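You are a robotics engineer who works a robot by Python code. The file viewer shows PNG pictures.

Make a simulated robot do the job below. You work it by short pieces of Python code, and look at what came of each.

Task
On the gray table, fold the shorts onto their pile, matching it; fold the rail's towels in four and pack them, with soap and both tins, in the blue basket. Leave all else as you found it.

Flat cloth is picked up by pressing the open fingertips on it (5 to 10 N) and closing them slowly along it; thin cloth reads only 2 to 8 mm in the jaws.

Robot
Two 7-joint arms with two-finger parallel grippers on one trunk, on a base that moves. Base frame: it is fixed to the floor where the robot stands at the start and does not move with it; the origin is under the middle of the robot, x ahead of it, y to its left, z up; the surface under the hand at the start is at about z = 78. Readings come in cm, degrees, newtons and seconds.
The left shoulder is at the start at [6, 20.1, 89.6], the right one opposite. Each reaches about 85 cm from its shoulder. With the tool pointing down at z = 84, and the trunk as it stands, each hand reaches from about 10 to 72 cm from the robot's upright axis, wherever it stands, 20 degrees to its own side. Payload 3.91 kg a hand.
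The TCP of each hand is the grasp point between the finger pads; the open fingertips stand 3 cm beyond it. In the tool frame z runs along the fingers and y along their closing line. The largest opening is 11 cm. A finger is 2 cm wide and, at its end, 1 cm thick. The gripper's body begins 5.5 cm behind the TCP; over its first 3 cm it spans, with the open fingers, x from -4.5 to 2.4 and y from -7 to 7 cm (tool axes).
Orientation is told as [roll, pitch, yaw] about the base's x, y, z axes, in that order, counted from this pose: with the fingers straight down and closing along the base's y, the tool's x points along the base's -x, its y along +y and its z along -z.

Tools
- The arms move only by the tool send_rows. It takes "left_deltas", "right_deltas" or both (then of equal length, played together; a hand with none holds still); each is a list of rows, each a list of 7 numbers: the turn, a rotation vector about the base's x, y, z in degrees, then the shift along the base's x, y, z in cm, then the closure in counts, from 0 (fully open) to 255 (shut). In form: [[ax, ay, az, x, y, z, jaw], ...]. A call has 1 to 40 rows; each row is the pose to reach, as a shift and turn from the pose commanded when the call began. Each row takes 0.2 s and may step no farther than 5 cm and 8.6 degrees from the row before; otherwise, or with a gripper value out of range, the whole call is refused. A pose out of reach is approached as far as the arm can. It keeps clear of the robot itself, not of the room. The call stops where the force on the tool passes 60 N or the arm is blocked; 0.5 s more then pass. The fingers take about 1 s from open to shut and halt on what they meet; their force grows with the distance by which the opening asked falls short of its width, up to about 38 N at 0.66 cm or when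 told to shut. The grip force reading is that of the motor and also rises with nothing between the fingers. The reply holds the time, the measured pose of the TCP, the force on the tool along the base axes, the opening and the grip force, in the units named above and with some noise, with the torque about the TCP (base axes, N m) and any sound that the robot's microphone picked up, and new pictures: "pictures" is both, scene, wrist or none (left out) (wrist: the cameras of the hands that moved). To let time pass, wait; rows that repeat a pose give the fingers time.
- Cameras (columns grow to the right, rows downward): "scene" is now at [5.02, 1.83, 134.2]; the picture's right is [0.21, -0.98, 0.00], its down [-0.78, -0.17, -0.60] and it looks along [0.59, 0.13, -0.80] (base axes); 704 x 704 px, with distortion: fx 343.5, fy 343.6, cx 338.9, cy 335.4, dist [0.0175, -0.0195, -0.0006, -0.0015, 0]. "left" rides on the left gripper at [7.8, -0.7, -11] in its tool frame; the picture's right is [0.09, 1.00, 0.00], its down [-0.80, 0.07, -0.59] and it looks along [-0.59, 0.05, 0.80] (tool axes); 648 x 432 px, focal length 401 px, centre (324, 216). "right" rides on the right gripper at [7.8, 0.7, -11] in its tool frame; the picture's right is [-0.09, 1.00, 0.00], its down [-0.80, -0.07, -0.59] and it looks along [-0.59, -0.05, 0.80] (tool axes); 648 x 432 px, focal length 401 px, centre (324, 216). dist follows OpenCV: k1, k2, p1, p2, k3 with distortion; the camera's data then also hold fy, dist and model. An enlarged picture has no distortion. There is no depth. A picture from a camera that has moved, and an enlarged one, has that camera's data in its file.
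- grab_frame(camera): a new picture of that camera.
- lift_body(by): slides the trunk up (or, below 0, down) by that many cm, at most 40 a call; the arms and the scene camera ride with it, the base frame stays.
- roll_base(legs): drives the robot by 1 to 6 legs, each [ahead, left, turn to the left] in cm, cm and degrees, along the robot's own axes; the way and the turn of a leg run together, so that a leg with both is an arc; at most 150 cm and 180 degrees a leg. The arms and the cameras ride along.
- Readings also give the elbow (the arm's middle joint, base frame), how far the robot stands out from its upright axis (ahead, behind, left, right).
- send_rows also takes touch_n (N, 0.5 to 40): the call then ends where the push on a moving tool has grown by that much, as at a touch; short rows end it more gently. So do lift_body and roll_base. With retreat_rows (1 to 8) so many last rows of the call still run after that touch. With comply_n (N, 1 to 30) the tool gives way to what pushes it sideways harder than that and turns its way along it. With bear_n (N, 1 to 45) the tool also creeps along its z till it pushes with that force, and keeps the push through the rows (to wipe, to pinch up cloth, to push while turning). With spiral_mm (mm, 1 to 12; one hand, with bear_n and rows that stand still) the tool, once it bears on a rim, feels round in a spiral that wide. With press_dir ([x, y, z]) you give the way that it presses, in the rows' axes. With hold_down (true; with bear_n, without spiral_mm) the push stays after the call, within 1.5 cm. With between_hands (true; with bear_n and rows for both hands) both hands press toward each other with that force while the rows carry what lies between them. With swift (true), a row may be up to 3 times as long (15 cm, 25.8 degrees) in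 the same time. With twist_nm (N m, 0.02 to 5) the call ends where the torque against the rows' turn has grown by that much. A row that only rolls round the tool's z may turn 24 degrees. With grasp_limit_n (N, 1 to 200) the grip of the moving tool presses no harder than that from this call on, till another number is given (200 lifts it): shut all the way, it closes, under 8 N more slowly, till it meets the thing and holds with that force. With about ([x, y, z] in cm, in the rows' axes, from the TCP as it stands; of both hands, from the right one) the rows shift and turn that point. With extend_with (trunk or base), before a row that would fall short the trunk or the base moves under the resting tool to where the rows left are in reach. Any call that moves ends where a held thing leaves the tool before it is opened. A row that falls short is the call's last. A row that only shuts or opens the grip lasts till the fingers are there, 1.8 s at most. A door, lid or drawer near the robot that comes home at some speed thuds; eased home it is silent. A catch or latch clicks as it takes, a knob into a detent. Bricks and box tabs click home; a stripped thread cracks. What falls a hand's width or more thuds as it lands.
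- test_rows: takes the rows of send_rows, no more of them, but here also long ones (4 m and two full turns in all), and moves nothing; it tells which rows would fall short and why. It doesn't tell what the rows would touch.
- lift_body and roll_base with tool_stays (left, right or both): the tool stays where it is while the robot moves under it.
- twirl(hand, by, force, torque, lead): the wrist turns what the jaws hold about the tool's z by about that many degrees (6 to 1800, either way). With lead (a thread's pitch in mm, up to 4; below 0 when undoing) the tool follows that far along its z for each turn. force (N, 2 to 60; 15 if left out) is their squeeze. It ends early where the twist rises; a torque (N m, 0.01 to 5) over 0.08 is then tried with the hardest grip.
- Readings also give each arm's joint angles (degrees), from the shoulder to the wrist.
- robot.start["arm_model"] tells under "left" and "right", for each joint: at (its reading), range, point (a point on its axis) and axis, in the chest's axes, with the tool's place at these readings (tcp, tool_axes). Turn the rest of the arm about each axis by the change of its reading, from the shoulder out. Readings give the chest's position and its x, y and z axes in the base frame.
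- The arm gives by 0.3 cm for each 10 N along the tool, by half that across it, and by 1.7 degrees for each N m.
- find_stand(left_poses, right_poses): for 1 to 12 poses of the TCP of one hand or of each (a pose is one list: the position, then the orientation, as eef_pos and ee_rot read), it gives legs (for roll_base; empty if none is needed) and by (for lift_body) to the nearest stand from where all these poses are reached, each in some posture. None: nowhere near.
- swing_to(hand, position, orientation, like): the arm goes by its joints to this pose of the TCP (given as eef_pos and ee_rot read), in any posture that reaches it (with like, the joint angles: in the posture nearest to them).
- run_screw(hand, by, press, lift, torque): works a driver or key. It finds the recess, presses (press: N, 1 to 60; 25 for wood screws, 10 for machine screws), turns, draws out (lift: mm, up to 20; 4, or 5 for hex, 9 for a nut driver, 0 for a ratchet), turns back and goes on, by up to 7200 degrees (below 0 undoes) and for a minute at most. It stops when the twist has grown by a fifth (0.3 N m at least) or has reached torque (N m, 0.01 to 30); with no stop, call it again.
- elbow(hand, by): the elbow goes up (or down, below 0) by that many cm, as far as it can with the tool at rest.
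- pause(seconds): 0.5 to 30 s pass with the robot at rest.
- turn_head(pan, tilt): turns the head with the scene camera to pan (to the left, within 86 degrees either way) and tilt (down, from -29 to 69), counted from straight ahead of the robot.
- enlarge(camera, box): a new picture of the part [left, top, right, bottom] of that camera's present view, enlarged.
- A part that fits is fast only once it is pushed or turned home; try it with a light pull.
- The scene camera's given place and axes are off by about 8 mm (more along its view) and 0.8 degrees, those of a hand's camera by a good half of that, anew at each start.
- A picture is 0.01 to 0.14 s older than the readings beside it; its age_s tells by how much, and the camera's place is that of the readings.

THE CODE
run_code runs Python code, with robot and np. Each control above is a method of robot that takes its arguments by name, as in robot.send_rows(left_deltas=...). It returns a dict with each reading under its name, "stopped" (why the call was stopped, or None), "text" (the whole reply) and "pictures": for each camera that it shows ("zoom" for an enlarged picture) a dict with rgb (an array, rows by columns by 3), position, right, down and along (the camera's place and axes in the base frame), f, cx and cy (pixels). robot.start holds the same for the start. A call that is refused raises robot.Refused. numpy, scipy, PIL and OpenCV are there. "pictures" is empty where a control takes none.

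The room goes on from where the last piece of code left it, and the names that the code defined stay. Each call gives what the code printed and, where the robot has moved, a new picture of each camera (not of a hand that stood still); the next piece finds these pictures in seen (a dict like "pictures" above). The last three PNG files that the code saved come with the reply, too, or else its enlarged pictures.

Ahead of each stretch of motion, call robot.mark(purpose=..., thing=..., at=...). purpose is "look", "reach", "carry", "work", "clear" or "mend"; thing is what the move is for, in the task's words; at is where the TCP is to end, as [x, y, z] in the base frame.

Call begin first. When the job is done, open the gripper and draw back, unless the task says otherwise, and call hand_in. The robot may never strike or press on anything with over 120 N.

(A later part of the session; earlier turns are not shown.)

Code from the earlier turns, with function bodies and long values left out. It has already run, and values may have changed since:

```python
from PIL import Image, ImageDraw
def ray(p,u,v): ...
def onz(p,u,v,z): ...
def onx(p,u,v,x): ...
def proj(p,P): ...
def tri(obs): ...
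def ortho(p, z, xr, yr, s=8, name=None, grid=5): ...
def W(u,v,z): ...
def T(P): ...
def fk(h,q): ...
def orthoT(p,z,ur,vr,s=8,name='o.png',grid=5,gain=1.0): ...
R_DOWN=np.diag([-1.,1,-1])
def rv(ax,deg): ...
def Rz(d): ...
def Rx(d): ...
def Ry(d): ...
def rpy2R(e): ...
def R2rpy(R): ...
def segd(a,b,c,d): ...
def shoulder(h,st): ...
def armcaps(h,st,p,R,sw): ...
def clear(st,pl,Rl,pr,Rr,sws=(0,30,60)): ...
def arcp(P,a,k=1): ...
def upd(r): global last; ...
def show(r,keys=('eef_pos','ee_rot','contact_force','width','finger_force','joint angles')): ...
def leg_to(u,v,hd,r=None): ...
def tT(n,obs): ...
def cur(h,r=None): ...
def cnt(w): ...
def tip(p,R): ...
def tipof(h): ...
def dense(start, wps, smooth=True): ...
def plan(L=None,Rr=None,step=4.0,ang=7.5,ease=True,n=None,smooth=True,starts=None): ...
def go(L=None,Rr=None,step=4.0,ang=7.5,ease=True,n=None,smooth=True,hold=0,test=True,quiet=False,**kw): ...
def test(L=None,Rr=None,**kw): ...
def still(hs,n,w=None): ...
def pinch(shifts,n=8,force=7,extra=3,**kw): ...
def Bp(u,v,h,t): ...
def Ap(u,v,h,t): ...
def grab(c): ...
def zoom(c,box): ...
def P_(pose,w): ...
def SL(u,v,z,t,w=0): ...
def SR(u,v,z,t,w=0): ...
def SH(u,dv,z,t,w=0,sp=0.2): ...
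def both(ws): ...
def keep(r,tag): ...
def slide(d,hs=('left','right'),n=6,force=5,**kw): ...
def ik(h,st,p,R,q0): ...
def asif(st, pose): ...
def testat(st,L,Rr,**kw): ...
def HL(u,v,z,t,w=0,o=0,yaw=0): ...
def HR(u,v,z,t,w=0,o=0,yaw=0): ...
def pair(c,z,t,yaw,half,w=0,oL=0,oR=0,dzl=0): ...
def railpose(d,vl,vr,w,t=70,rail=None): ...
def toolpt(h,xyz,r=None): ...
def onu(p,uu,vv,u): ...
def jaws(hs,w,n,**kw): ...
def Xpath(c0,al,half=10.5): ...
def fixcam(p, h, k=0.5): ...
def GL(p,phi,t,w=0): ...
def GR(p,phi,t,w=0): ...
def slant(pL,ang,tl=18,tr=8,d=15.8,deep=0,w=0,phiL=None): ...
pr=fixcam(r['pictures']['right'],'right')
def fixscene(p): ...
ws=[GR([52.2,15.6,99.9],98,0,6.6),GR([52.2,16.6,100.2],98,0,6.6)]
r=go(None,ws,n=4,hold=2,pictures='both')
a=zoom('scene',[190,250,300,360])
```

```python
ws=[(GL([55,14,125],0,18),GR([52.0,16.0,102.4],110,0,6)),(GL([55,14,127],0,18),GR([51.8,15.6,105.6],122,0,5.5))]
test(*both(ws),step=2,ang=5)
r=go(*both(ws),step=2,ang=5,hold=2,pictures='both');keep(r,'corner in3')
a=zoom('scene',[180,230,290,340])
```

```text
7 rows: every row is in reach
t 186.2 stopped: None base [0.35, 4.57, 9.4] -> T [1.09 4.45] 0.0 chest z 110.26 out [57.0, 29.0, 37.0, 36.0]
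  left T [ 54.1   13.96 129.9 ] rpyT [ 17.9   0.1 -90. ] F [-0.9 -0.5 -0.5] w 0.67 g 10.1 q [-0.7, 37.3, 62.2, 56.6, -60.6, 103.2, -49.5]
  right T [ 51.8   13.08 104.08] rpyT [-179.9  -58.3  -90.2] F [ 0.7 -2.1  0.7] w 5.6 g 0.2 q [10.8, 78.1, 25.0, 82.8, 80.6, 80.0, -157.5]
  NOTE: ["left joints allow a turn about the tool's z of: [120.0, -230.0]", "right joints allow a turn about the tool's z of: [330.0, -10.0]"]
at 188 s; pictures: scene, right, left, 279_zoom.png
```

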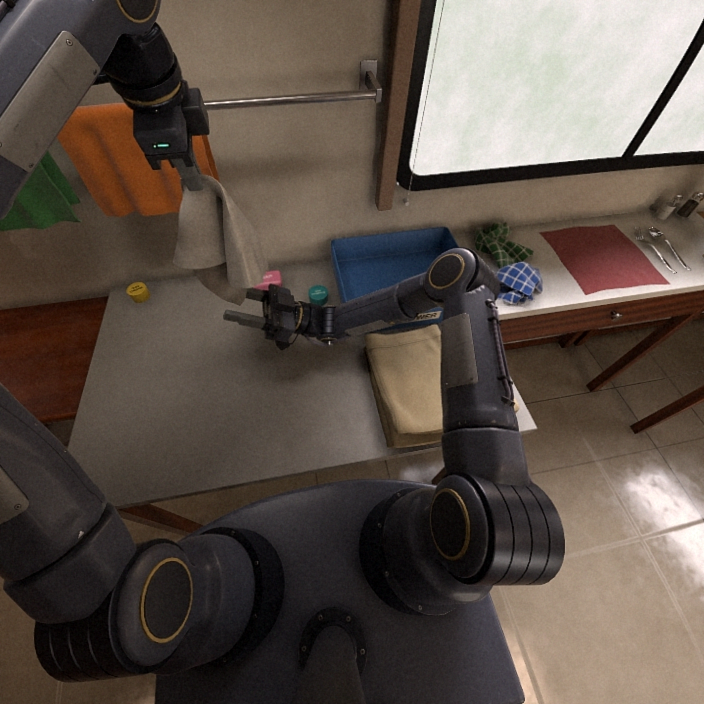

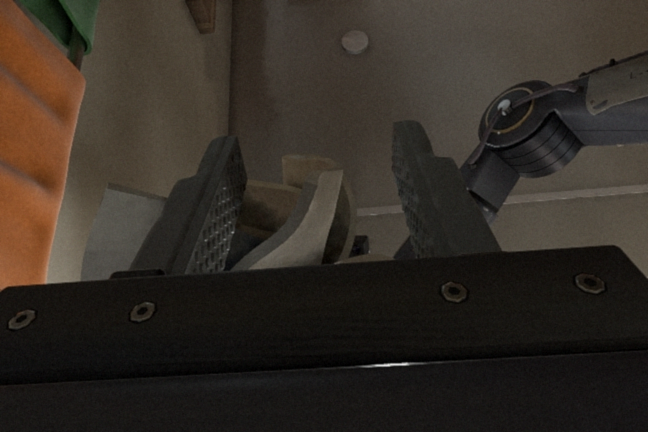

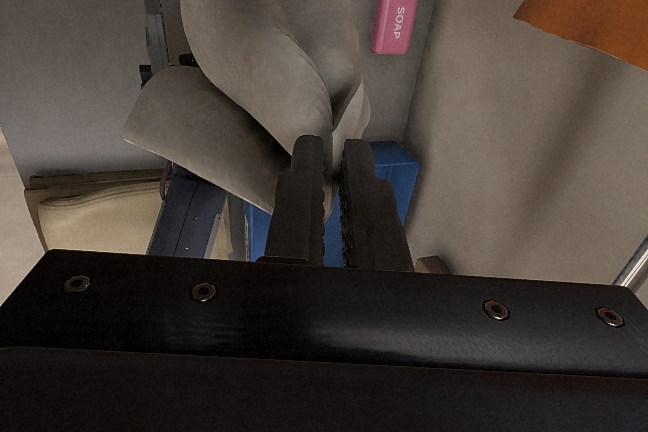

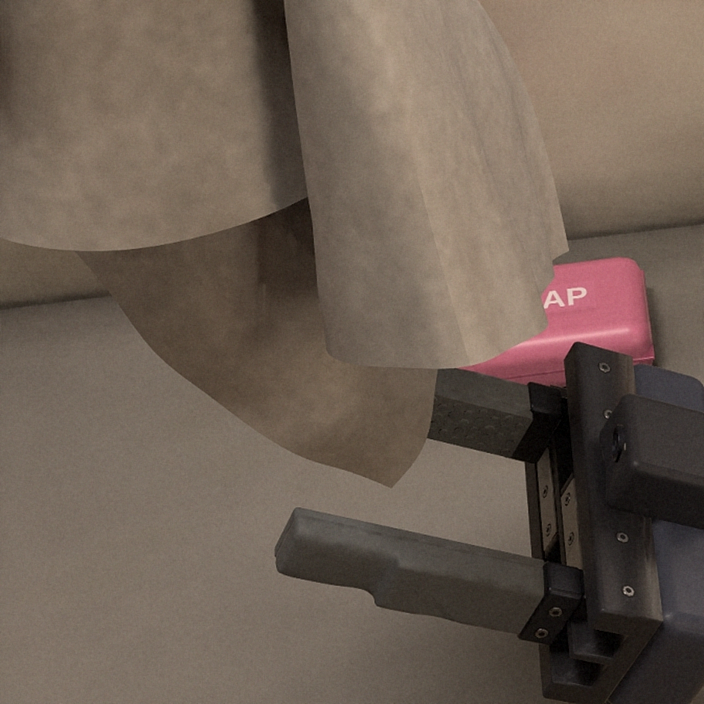

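```python
r=go(None,[GR([51.7,15.0,106.8],122,0,4.5),GR([51.7,15.0,106.8],122,0,0)],n=5,ease=False,hold=3,pictures='both');keep(r,'corner closed')
a=zoom('scene',[180,230,290,340])
```

```text
t 199.2 stopped: None base [0.35, 4.57, 9.4] -> T [1.09 4.45] 0.0 chest z 110.26 out [57.0, 29.0, 37.0, 37.0]
  left T [ 54.1   13.96 129.89] rpyT [ 17.9   0.1 -90. ] F [-0.9 -0.4 -0.3] w 0.67 g 10.5 q [-0.7, 37.3, 62.2, 56.6, -60.6, 103.2, -49.5]
  right T [ 51.69  12.43 105.23] rpyT [-179.8  -57.9  -90.3] F [ 1.  -2.6  1.1] w 0.4 g 6.3 q [11.5, 76.3, 25.5, 84.3, 80.8, 80.0, -157.1]
  NOTE: ["right joints allow a turn about the tool's z of: [330.0, -10.0]"]
at 199 s; pictures: scene, right, 283_zoom.png
```

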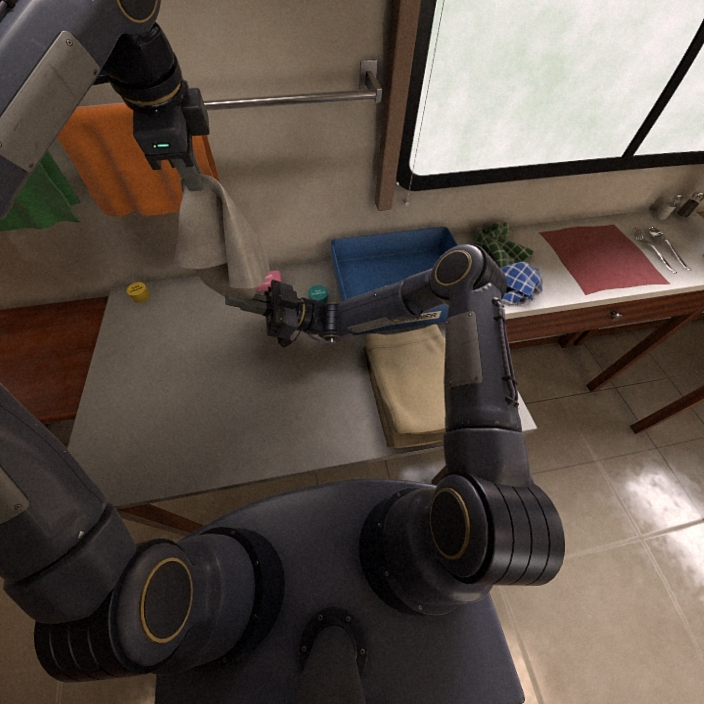

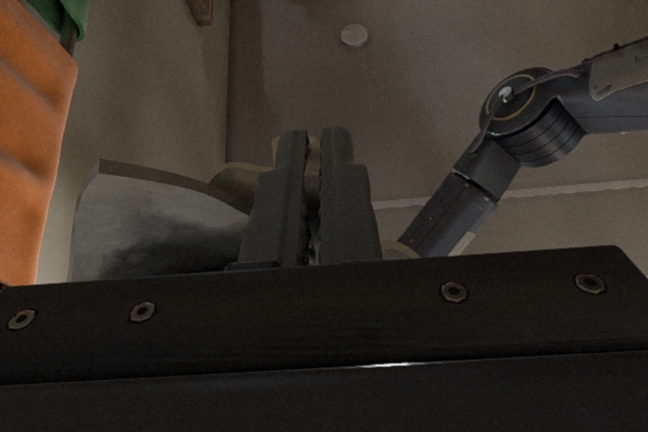

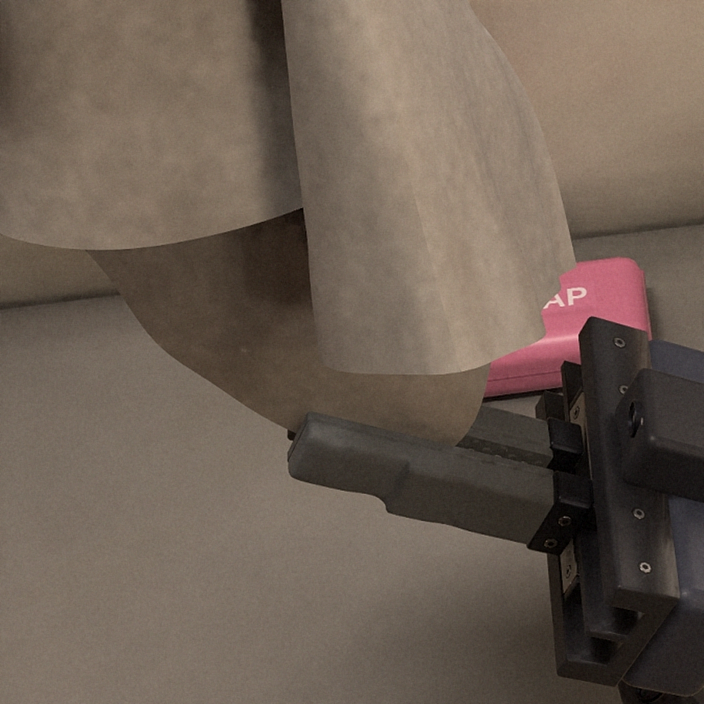

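```python
ws=[(GL([55,17,124],-5,15),GR([52,6,107],95,0)),(GL([54,20,118],-20,8),GR([52,1,114],60,0)),(GL([53,19,113],-35,0),GR([52,1,124],25,0))]
ws2=[(GL([52.5,20,113],-40,0,3.5),GR([52,1.5,125],22,0)),(GL([52,27,108],-65,0,5),GR([52,3,130],12,0))]
test(*both(ws+ws2),step=3,ang=7)
r=go(*both(ws),step=3,ang=7,quiet=True)
r=go(*both(ws2),step=2.5,ang=6,hold=5,pictures='both');keep(r,'one corner')
```

```text
20 rows: every row is in reach
t 206.7 stopped: None base [0.35, 4.57, 9.4] -> T [1.09 4.45] 0.0 chest z 110.19 out [56.0, 29.0, 57.0, 30.0]
  left T [ 52.07  29.56 109.23] rpyT [  0.1 -64.7 -90.2] F [-2.1  1.8  0. ] w 4.88 g 0.0 q [61.9, 66.1, 87.7, 76.7, -23.0, 81.8, -77.1]
  right T [ 51.95   2.29 133.  ] rpyT [  0.1 -12.   89.8] F [ 0.2 -0.5 -0.3] w 0.4 g 6.1 q [-33.9, 43.2, -8.6, 26.2, -1.4, 114.6, -63.0]
  NOTE: ["left joints allow a turn about the tool's z of: [120.0, -290.0]", "right joints allow a turn about the tool's z of: [240.0, -110.0]"]
at 207 s; pictures: scene, right, left
```

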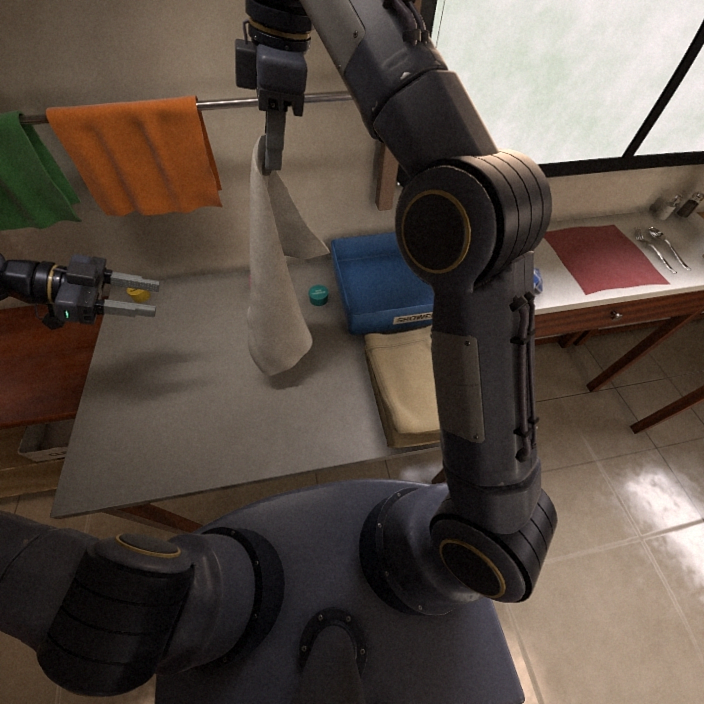

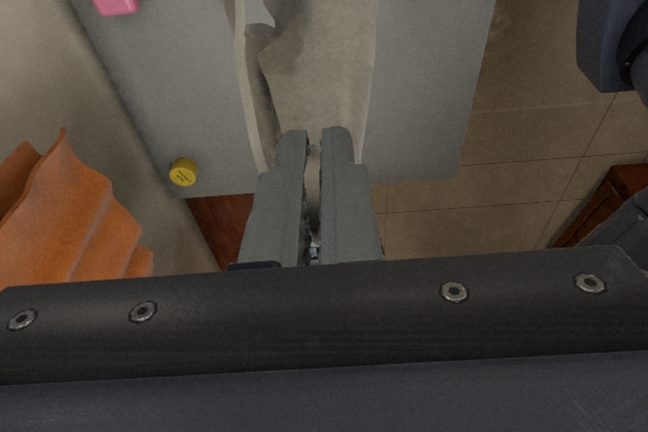

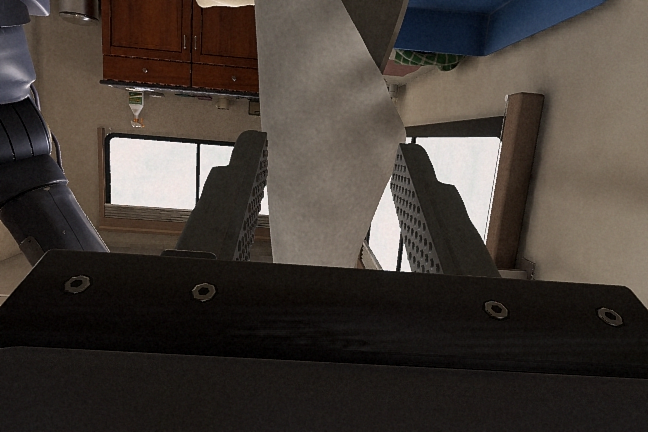

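```python
a=zoom('scene',[170,130,420,380]);pl=fixcam(r['pictures']['left'],'left')
b=zoom('left',[230,0,470,200]);c=zoom('right',[200,0,420,180])
for u in (54,57,60): print(onu(fixscene(a),446,346,u))
```

```text
[ 54.    -4.17 112.1 ]
[ 57.    -4.58 109.42]
[ 60.    -5.   106.73]
at 212 s; pictures: 291_zoom.png, 292_zoom.png, 293_zoom.png
```

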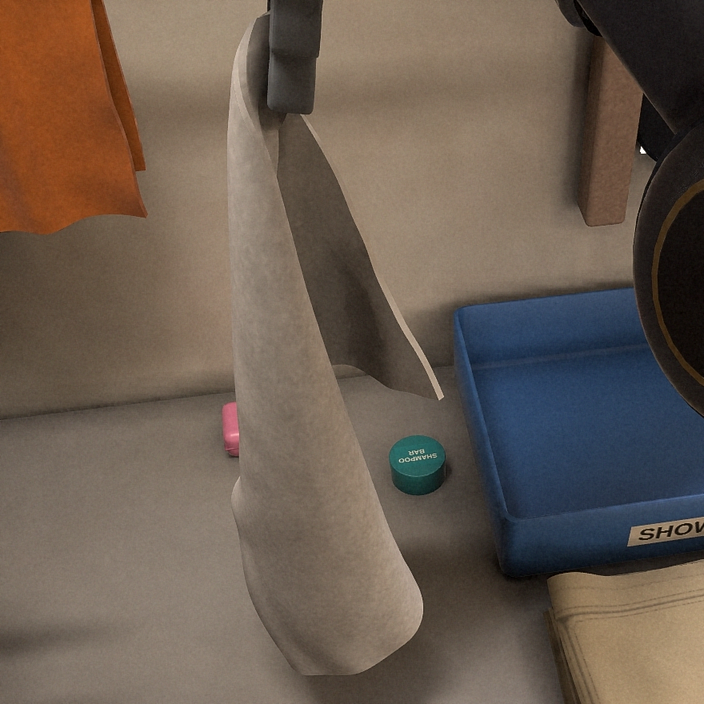

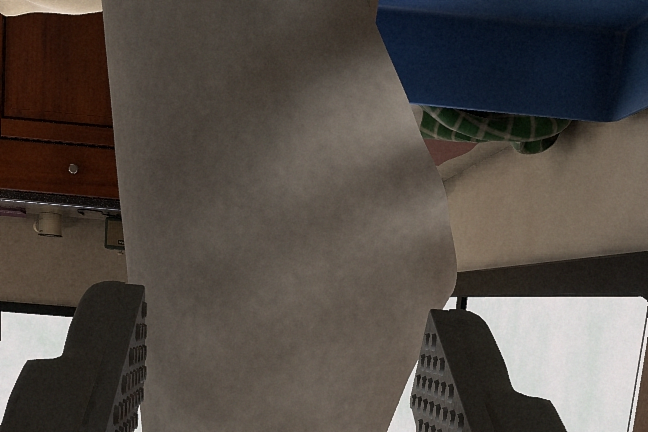

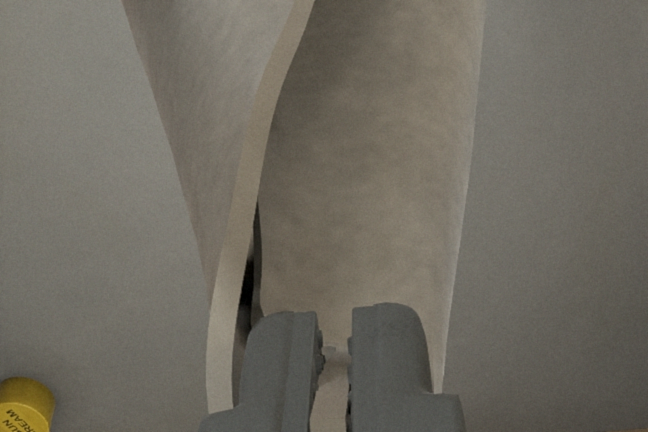

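```python
def GRy(p,yaw,phi=18,t=10,w=0): R=Rx(phi)@Ry(-t)@Rz(yaw)@R_DOWN;return (tip(p,R),R,w)
ws=[GRy([53,2,129.5],10,16,6),GRy([54,1,129],-72,18,10)]
test(None,ws,ang=8)
r=go(None,ws,ang=8,hold=6,pictures='both');keep(r,'turned')
a=zoom('scene',[170,130,420,380]);pl=grab('left');Image.fromarray(pl['rgb']).save('b.png');Image.fromarray(a['rgb']).save('a.png')
```

```text
22 rows: every row is in reach
t 221.6 stopped: None base [0.35, 4.57, 9.4] -> T [1.09 4.45] 0.0 chest z 110.24 out [57.0, 29.0, 57.0, 30.0]
  left T [ 52.07  29.57 109.23] rpyT [  0.1 -64.8 -90.2] F [-2.1  1.8 -0.1] w 4.88 g 0.0 q [61.9, 66.2, 87.6, 76.7, -23.0, 81.8, -77.1]
  right T [ 53.54   0.05 131.78] rpyT [ 15.2  14.1 -71.4] F [ 0.2 -0.5 -0.4] w 0.4 g 5.7 q [-43.9, 34.2, -35.2, 46.8, 14.5, 94.3, 89.0]
  NOTE: ["right joints allow a turn about the tool's z of: [90.0, -270.0]"]
at 223 s; pictures: scene, right, b.png, a.png
```

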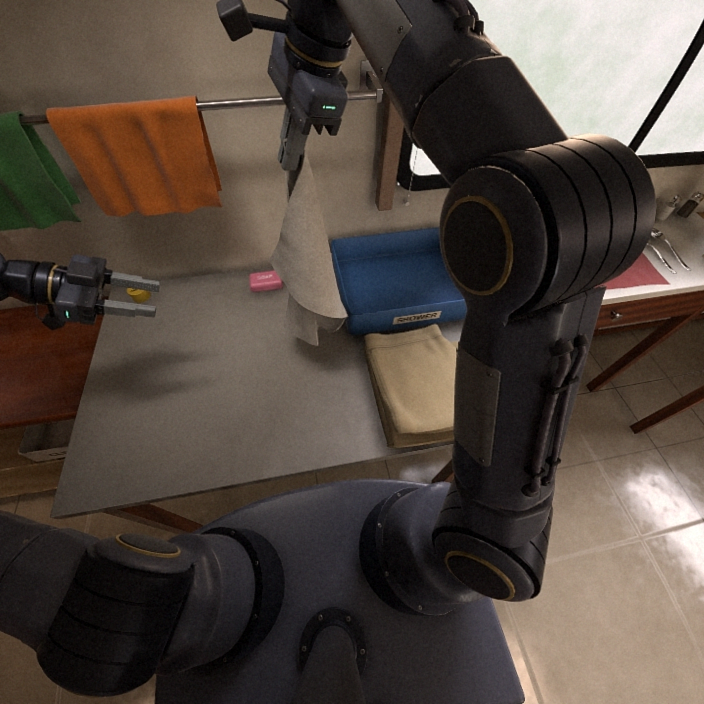

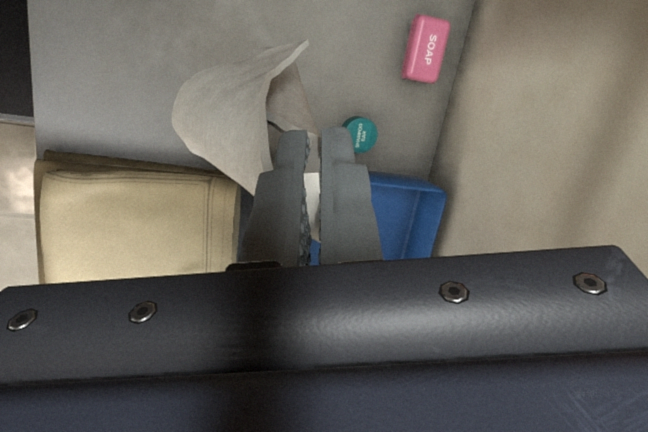

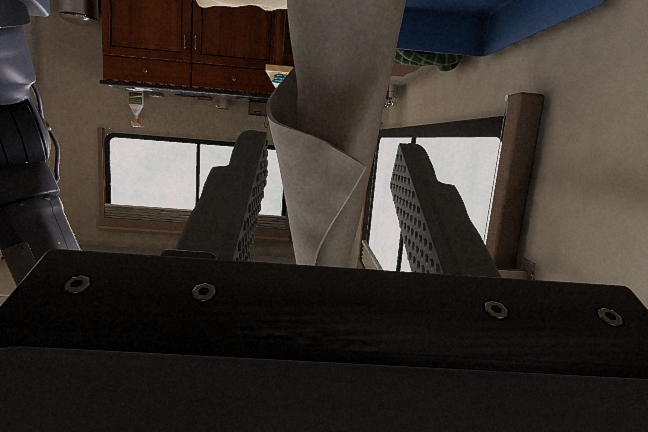

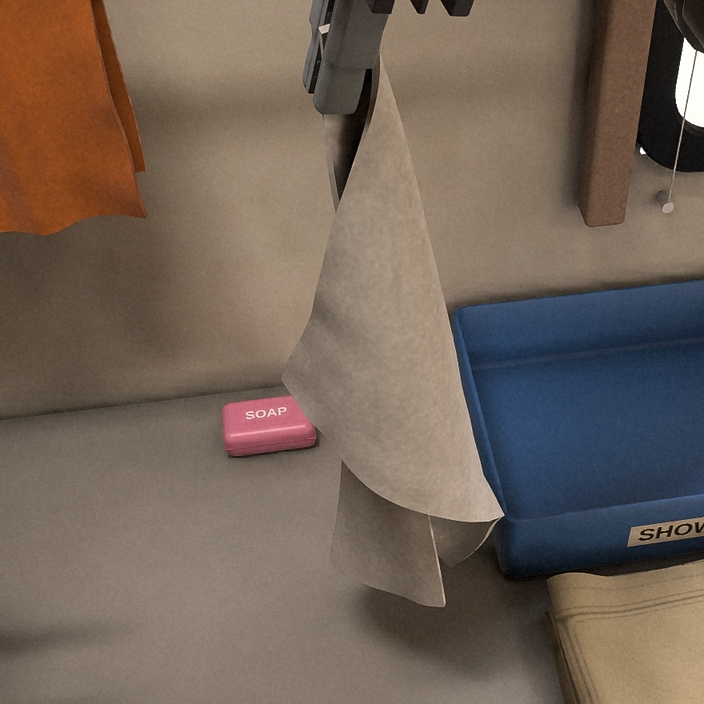

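```python
pl=fixcam(grab('left'),'left');pr=fixcam(grab('right'),'right');a=zoom('scene',[170,130,420,380]);sa=fixscene(a)
Image.fromarray(np.hstack([pl['rgb'],pr['rgb']])).save('b.png');Image.fromarray(a['rgb']).save('a.png')
C2=tT('corner',[(sa,281,381),(pl,365,168),(pr,307,42)])
tT('corner (wrists)',[(pl,365,168),(pr,307,42)])
tT('long edge bend',[(pl,270,118),(pr,185,88)])
print([onu(pl,320,245,u) for u in (50,52,54)],[onu(sa,318,262,u) for u in (50,52,54)])
```

```text
corner [ 56.45   6.39 109.45] [0.72 0.4  0.74]
corner (wrists) [ 56.67   5.97 109.9 ] [0.37 0.37]
long edge bend [ 47.29   0.73 105.87] [0.45 0.45]
[array([50.  , 73.05, 98.51]), array([ 52.  ,  23.81, 112.41]), array([ 54.  , -25.43, 126.31])] [array([ 50.  ,   3.  , 122.45]), array([ 52.  ,   3.03, 120.97]), array([ 54.  ,   3.06, 119.49])]
at 227 s; pictures: b.png, a.png
```

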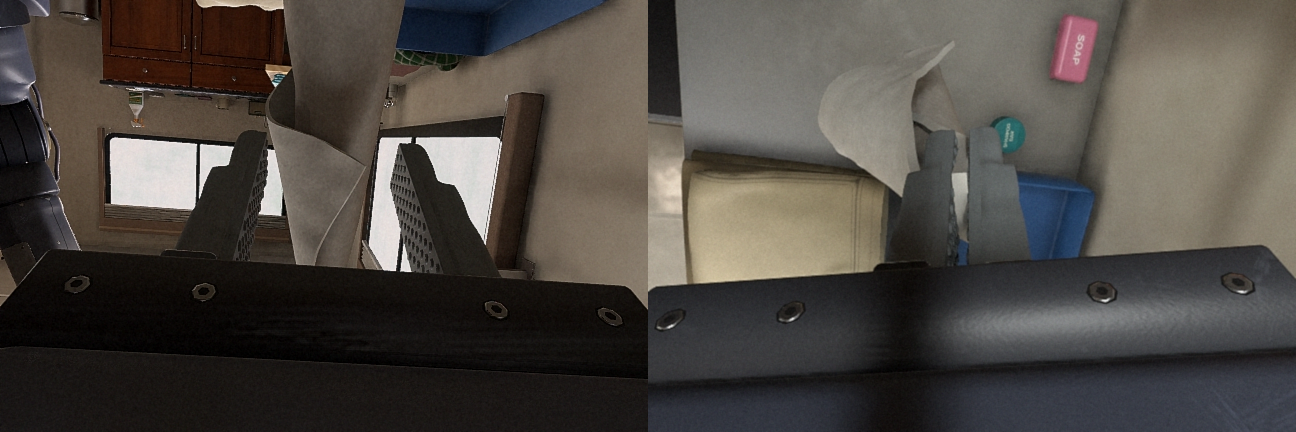

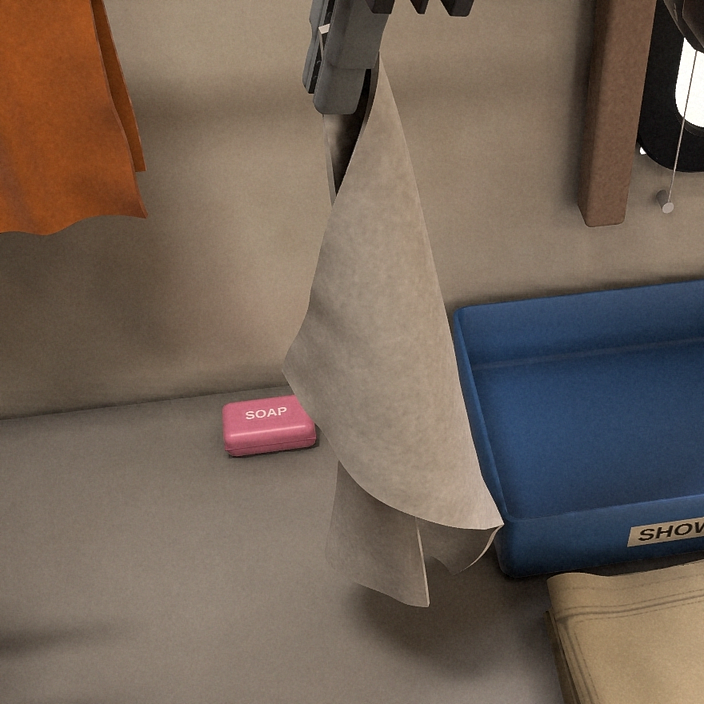

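```python
def GLy(p,phi,yaw,w=0): R=Rz(yaw)@Rx(phi)@Rz(-90)@R_DOWN;return (tip(p,R),R,w)
r=go([GLy([55,12.5,112],-72,-10,5)],[GRy([54,1,129],-47,18,10)],step=2.5,ang=4,hold=6,quiet=True)
r=upd(robot.pause(seconds=1.0)) if False else r
pl=fixcam(grab('left'),'left');pr=fixcam(grab('right'),'right');a=zoom('scene',[190,170,360,340]);sa=fixscene(a)
Image.fromarray(np.hstack([pl['rgb'],pr['rgb']])).save('b.png');Image.fromarray(a['rgb']).save('a.png');show(r)
```

```text
t 230.0 stopped: None base [0.35, 4.57, 9.4] -> T [1.09 4.45] 0.0 chest z 110.25 out [63.0, 29.0, 50.0, 30.0]
  left T [ 55.48  15.3  112.94] rpyT [ -0.6 -71.9 -99.8] F [-2.1  2.7  0.1] w 4.88 g 0.2 q [40.9, 71.5, 85.7, 70.0, -20.6, 78.6, -73.4]
  right T [ 53.47   0.11 131.79] rpyT [ 19.5   6.3 -47.5] F [-0.2 -0.8 -0.9] w 0.4 g 6.0 q [-43.5, 33.9, -33.5, 47.0, 13.0, 94.1, 65.0]
  NOTE: ["left joints allow a turn about the tool's z of: [120.0, -280.0]", "right joints allow a turn about the tool's z of: [120.0, -250.0]"]
at 232 s; pictures: scene, right, left, b.png, a.png
```

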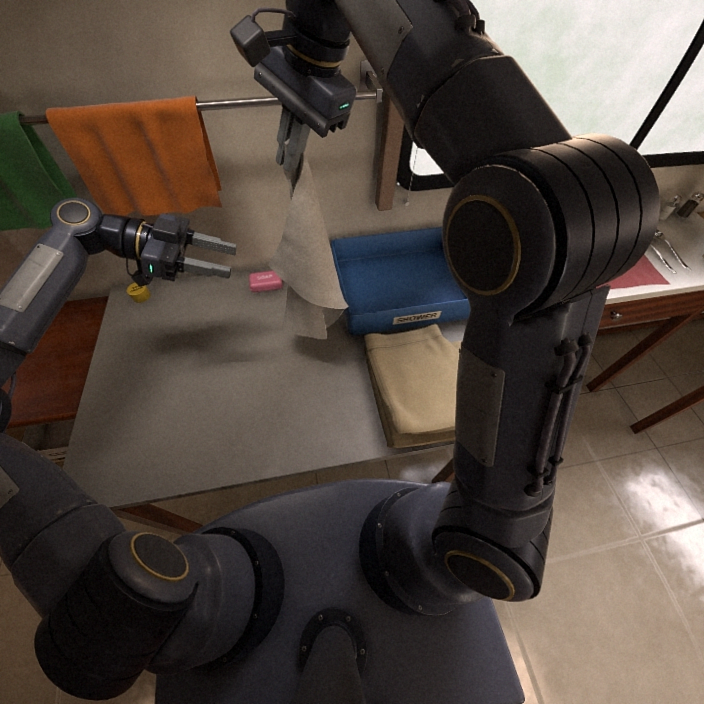

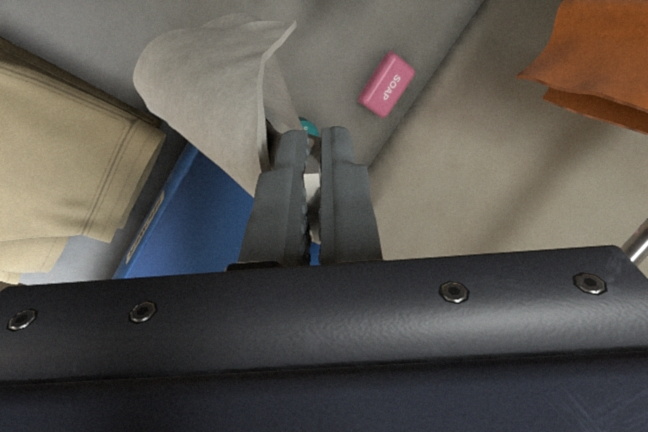

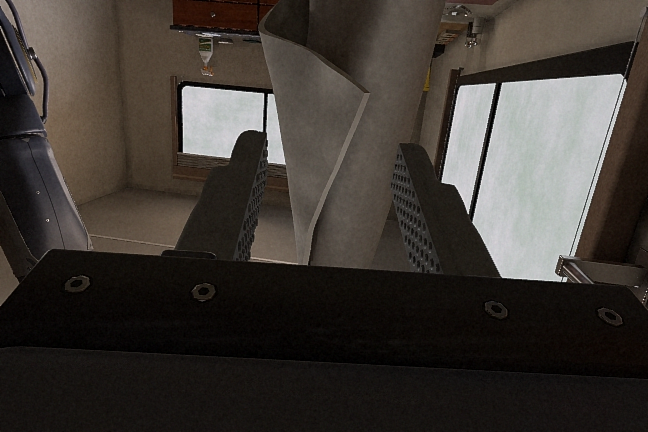

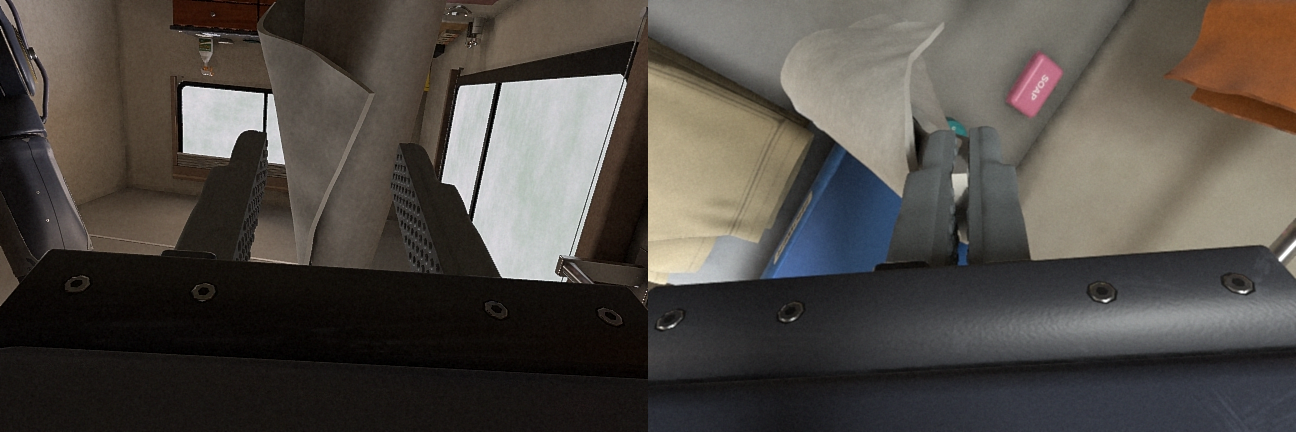

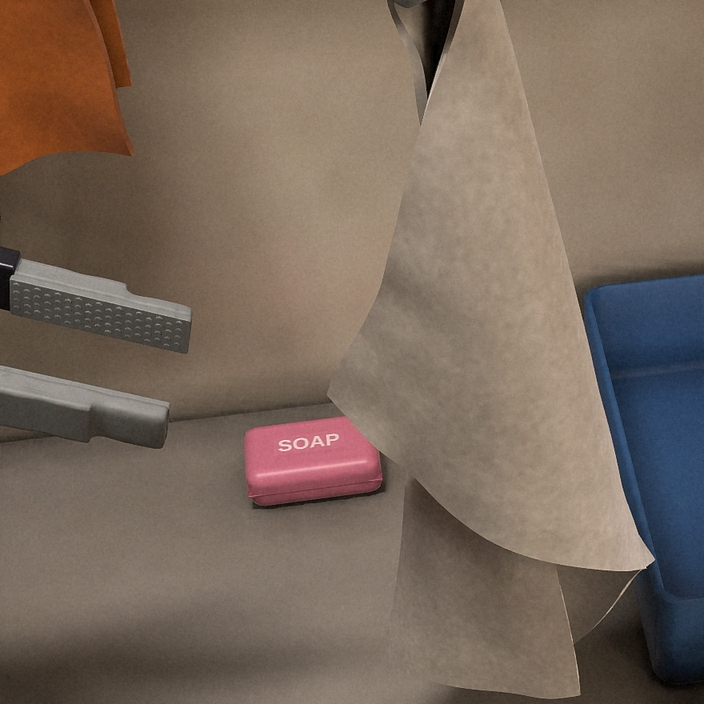

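```python
C2=tT('corner',[(sa,328,395),(pl,372,94),(pr,295,23)])
print(tipof('left'))
g=C2+np.array([-1.3,-2.7,0.3]);print(g)
r=go([GLy(g+[0.5,3,1],-72,-14,5.5),GLy(g,-72,-16,5.5)],None,step=2,hold=1,pictures='both');keep(r,'corner2 in')
a=zoom('scene',[220,200,340,320]);pr=grab('right');Image.fromarray(pr['rgb']).save('b.png');Image.fromarray(a['rgb']).save('a.png')
```

```text
corner [ 55.95   6.63 109.43] [0.3  0.15 0.23]
[ 54.97  12.5  112.01]
[ 54.65   3.93 109.73]
t 234.1 stopped: None base [0.35, 4.57, 9.4] -> T [1.09 4.45] 0.0 chest z 110.25 out [65.0, 29.0, 46.0, 30.0]
  left T [ 55.44   6.6  110.65] rpyT [   0.   -72.2 -105.5] F [-2.   2.9  0.2] w 5.4 g 0.1 q [30.9, 76.1, 81.5, 68.8, -21.9, 74.1, -74.7]
  right T [ 53.47   0.07 131.8 ] rpyT [ 19.5   6.3 -47.5] F [-0.3 -0.4 -0.8] w 0.4 g 6.0 q [-43.6, 33.8, -33.5, 47.0, 13.0, 94.1, 65.0]
  NOTE: ["left joints allow a turn about the tool's z of: [110.0, -280.0]"]
at 234 s; pictures: scene, left, b.png, a.png
```

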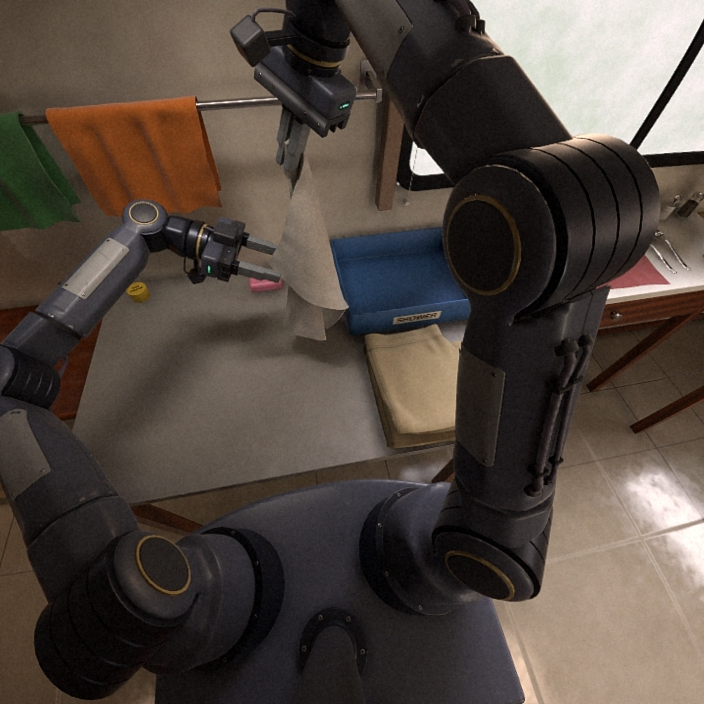

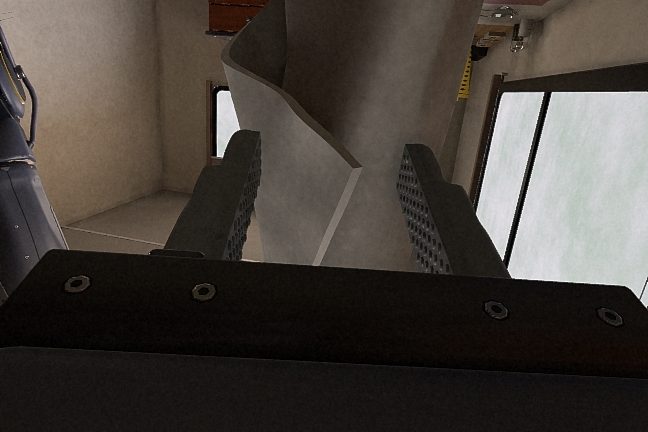

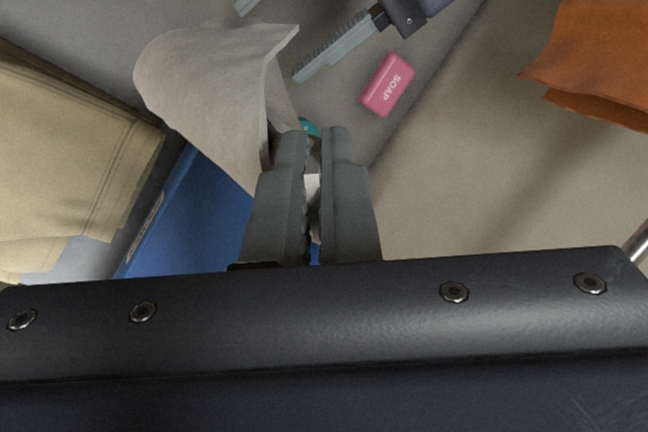

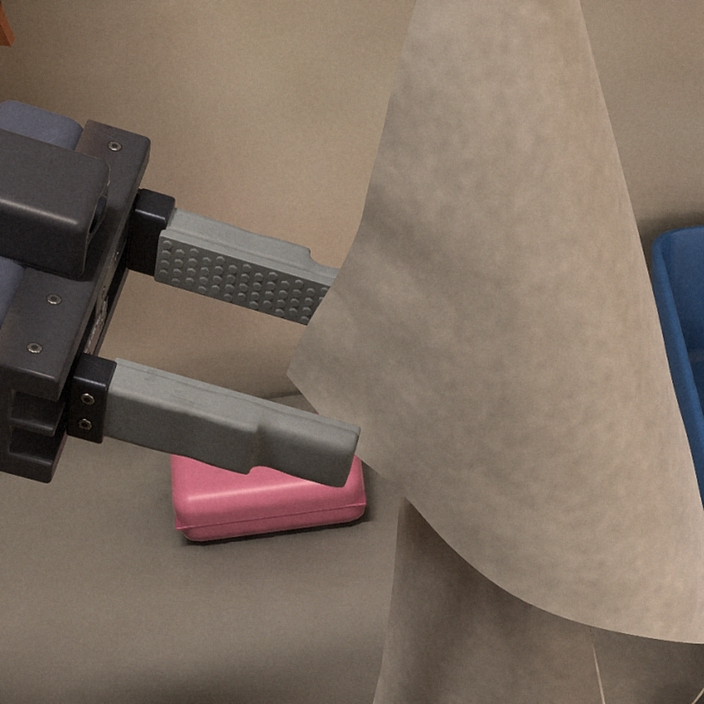

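```python
g2=g+np.array([0,-0.4,0.1])
r=go([GLy(g2,-72,-16,0)],None,n=4,ease=False,hold=2)
ws=[(GLy([55,11,114],-55,-10),GRy([54,0,127],0,14,12)),(GLy([55,18,120],-30,-4),GRy([54.5,0,125],48,10,14)),(HL(55,22.2,123.5,15,o=5),HR(55,-0.8,123.5,15,o=3))]
test(*both(ws),step=3,ang=8)
r=go(*both(ws),step=3,ang=8,hold=3,pictures='both');keep(r,'flat hang')
a=zoom('scene',[130,150,380,400])
```

```text
t 235.5 stopped: None base [0.35, 4.57, 9.4] -> T [1.09 4.45] 0.0 chest z 110.25 out [65.0, 29.0, 46.0, 30.0]
  left T [ 55.44   6.32 110.79] rpyT [   0.3  -72.  -106.3] F [-2.   2.6  0.1] w 0.29 g 38.2 q [30.2, 76.1, 81.4, 68.3, -21.9, 74.6, -74.7]
  right T [ 53.47   0.07 131.8 ] rpyT [ 19.5   6.3 -47.5] F [-0.2 -0.7 -0.7] w 0.4 g 6.1 q [-43.6, 33.8, -33.5, 47.0, 13.0, 94.1, 65.0]
  NOTE: ["left joints allow a turn about the tool's z of: [110.0, -280.0]"]
20 rows: every row is in reach
t 241.2 stopped: None base [0.35, 4.57, 9.4] -> T [1.09 4.45] 0.0 chest z 110.23 out [57.0, 29.0, 44.0, 30.0]
  left T [ 54.24  22.36 126.4 ] rpyT [ 14.6  -4.8 -91.6] F [-0.7 -3.6 -0.1] w 0.29 g 37.4 q [19.2, 33.2, 67.0, 64.2, -51.4, 96.7, -58.4]
  right T [ 54.23  -0.93 126.43] rpyT [-15.2  -2.9  90.9] F [0.2 2.8 0.1] w 0.4 g 6.1 q [-37.2, 31.0, -11.0, 59.0, -16.2, 84.6, -64.5]
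  NOTE: ["left joints allow a turn about the tool's z of: [120.0, -240.0]", "right joints allow a turn about the tool's z of: [270.0, -110.0]"]
at 243 s; pictures: scene, right, left, 319_zoom.png
```

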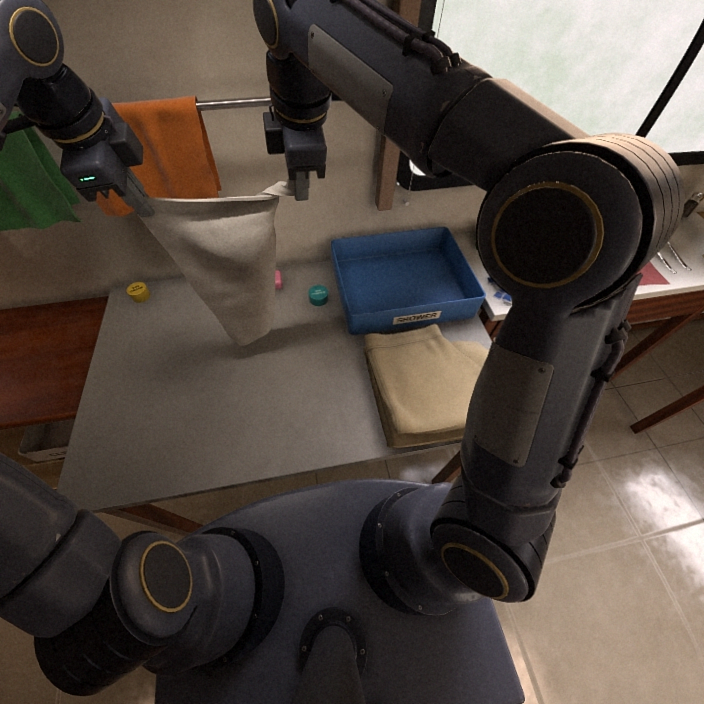

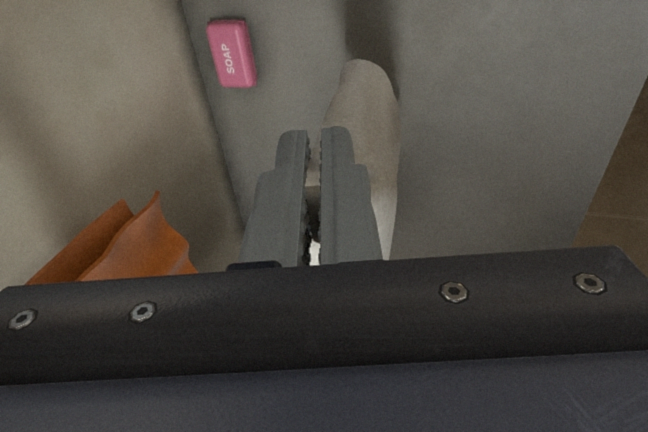

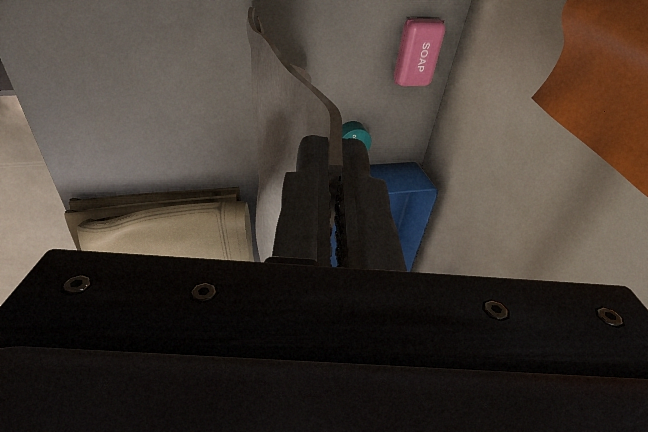

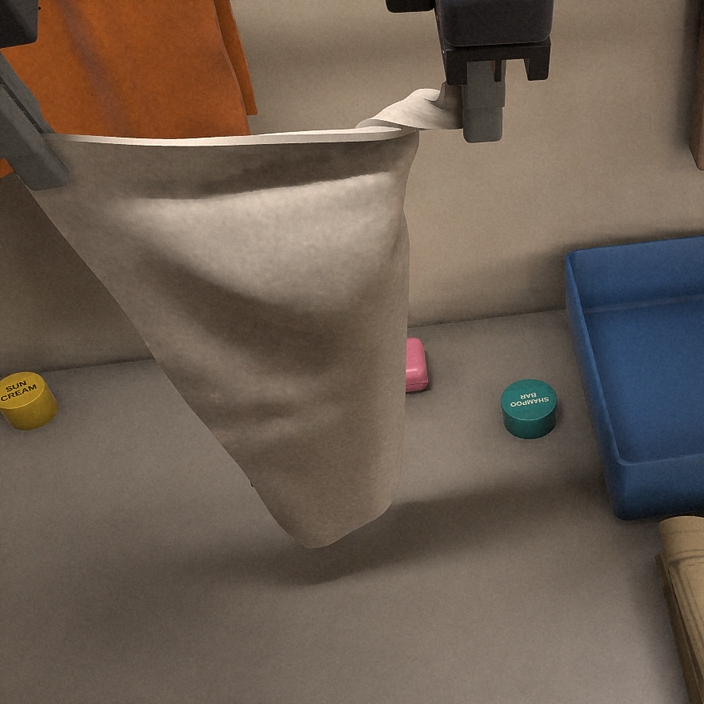

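```python
a=zoom('scene',[245,160,325,240]);b=zoom('left',[220,0,420,200]);c=zoom('right',[250,40,450,270])
```

```text
at 244 s; pictures: 321_zoom.png, 322_zoom.png, 323_zoom.png
```

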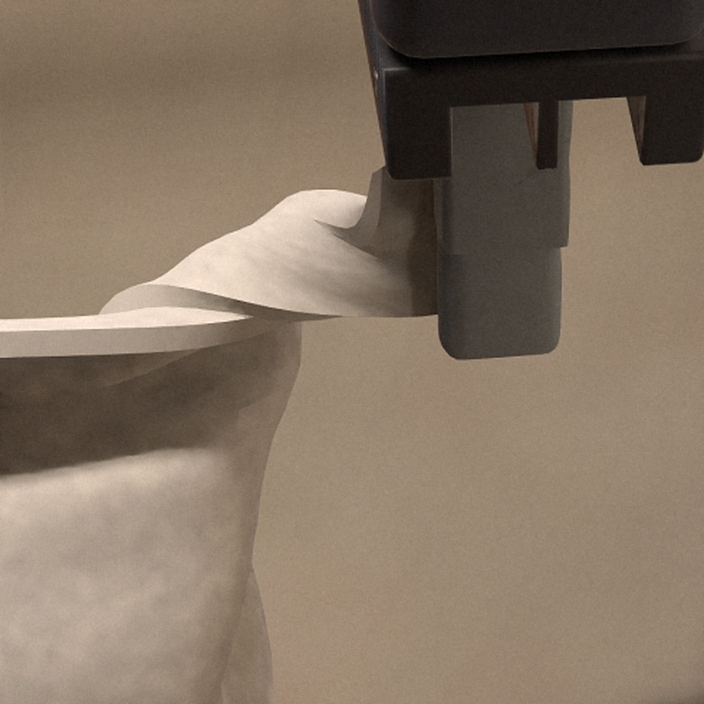

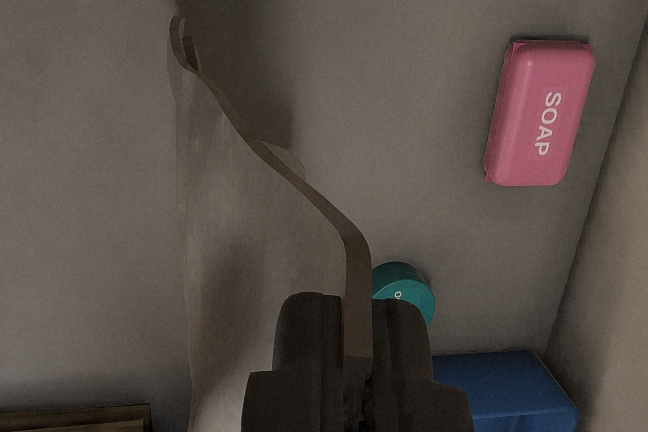

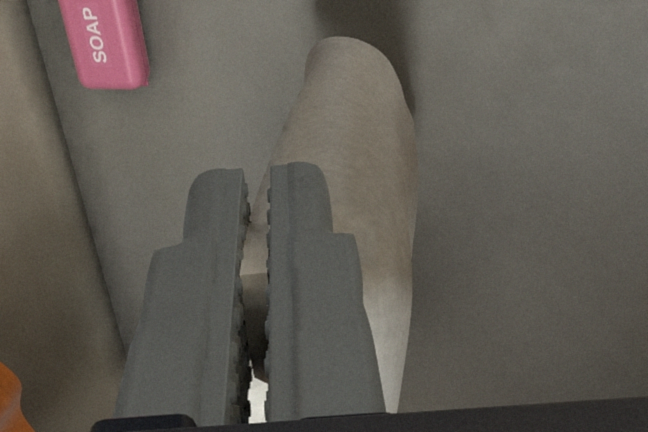

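```python
ws=[(GL([55,18,128],-10,14),GR([55,0,120],30,8)),(GL([55,15,130],-10,14),GR([55,5,111],65,0))]
ws2=[(GL([55,15,130],-10,14),GR([55,4,111],68,0,4)),(GL([55,15,130],-10,14),GR([55,-3,112],72,0,5.5))]
test(*both(ws+ws2),step=3,ang=7)
r=go(*both(ws),step=3,ang=7,quiet=True)
r=go(None,both(ws2)[1],step=2,hold=8,pictures='both');keep(r,'hang L')
pl=fixcam(grab('left'),'left');pr=fixcam(grab('right'),'right');a=zoom('scene',[120,120,380,380]);sa=fixscene(a)
Image.fromarray(np.hstack([pl['rgb'],pr['rgb']])).save('b.png');Image.fromarray(a['rgb']).save('a.png')
```

```text
14 rows: every row is in reach
t 250.8 stopped: None base [0.35, 4.57, 9.4] -> T [1.09 4.45] 0.0 chest z 110.31 out [60.0, 29.0, 37.0, 40.0]
  left T [ 54.29  15.51 132.87] rpyT [ 14.3  -9.7 -89.8] F [-0.7 -0.4 -0.3] w 0.29 g 38.2 q [1.0, 37.7, 64.9, 46.9, -54.5, 106.3, -52.9]
  right T [ 55.05  -5.72 112.85] rpyT [ -0.4 -71.7  90.5] F [ 0.3 -1.8  0.6] w 5.43 g 0.0 q [12.7, 37.9, 9.0, 81.0, 48.0, 74.8, -114.7]
  NOTE: ["right joints allow a turn about the tool's z of: [290.0, -60.0]"]
at 253 s; pictures: scene, right, left, b.png, a.png
```

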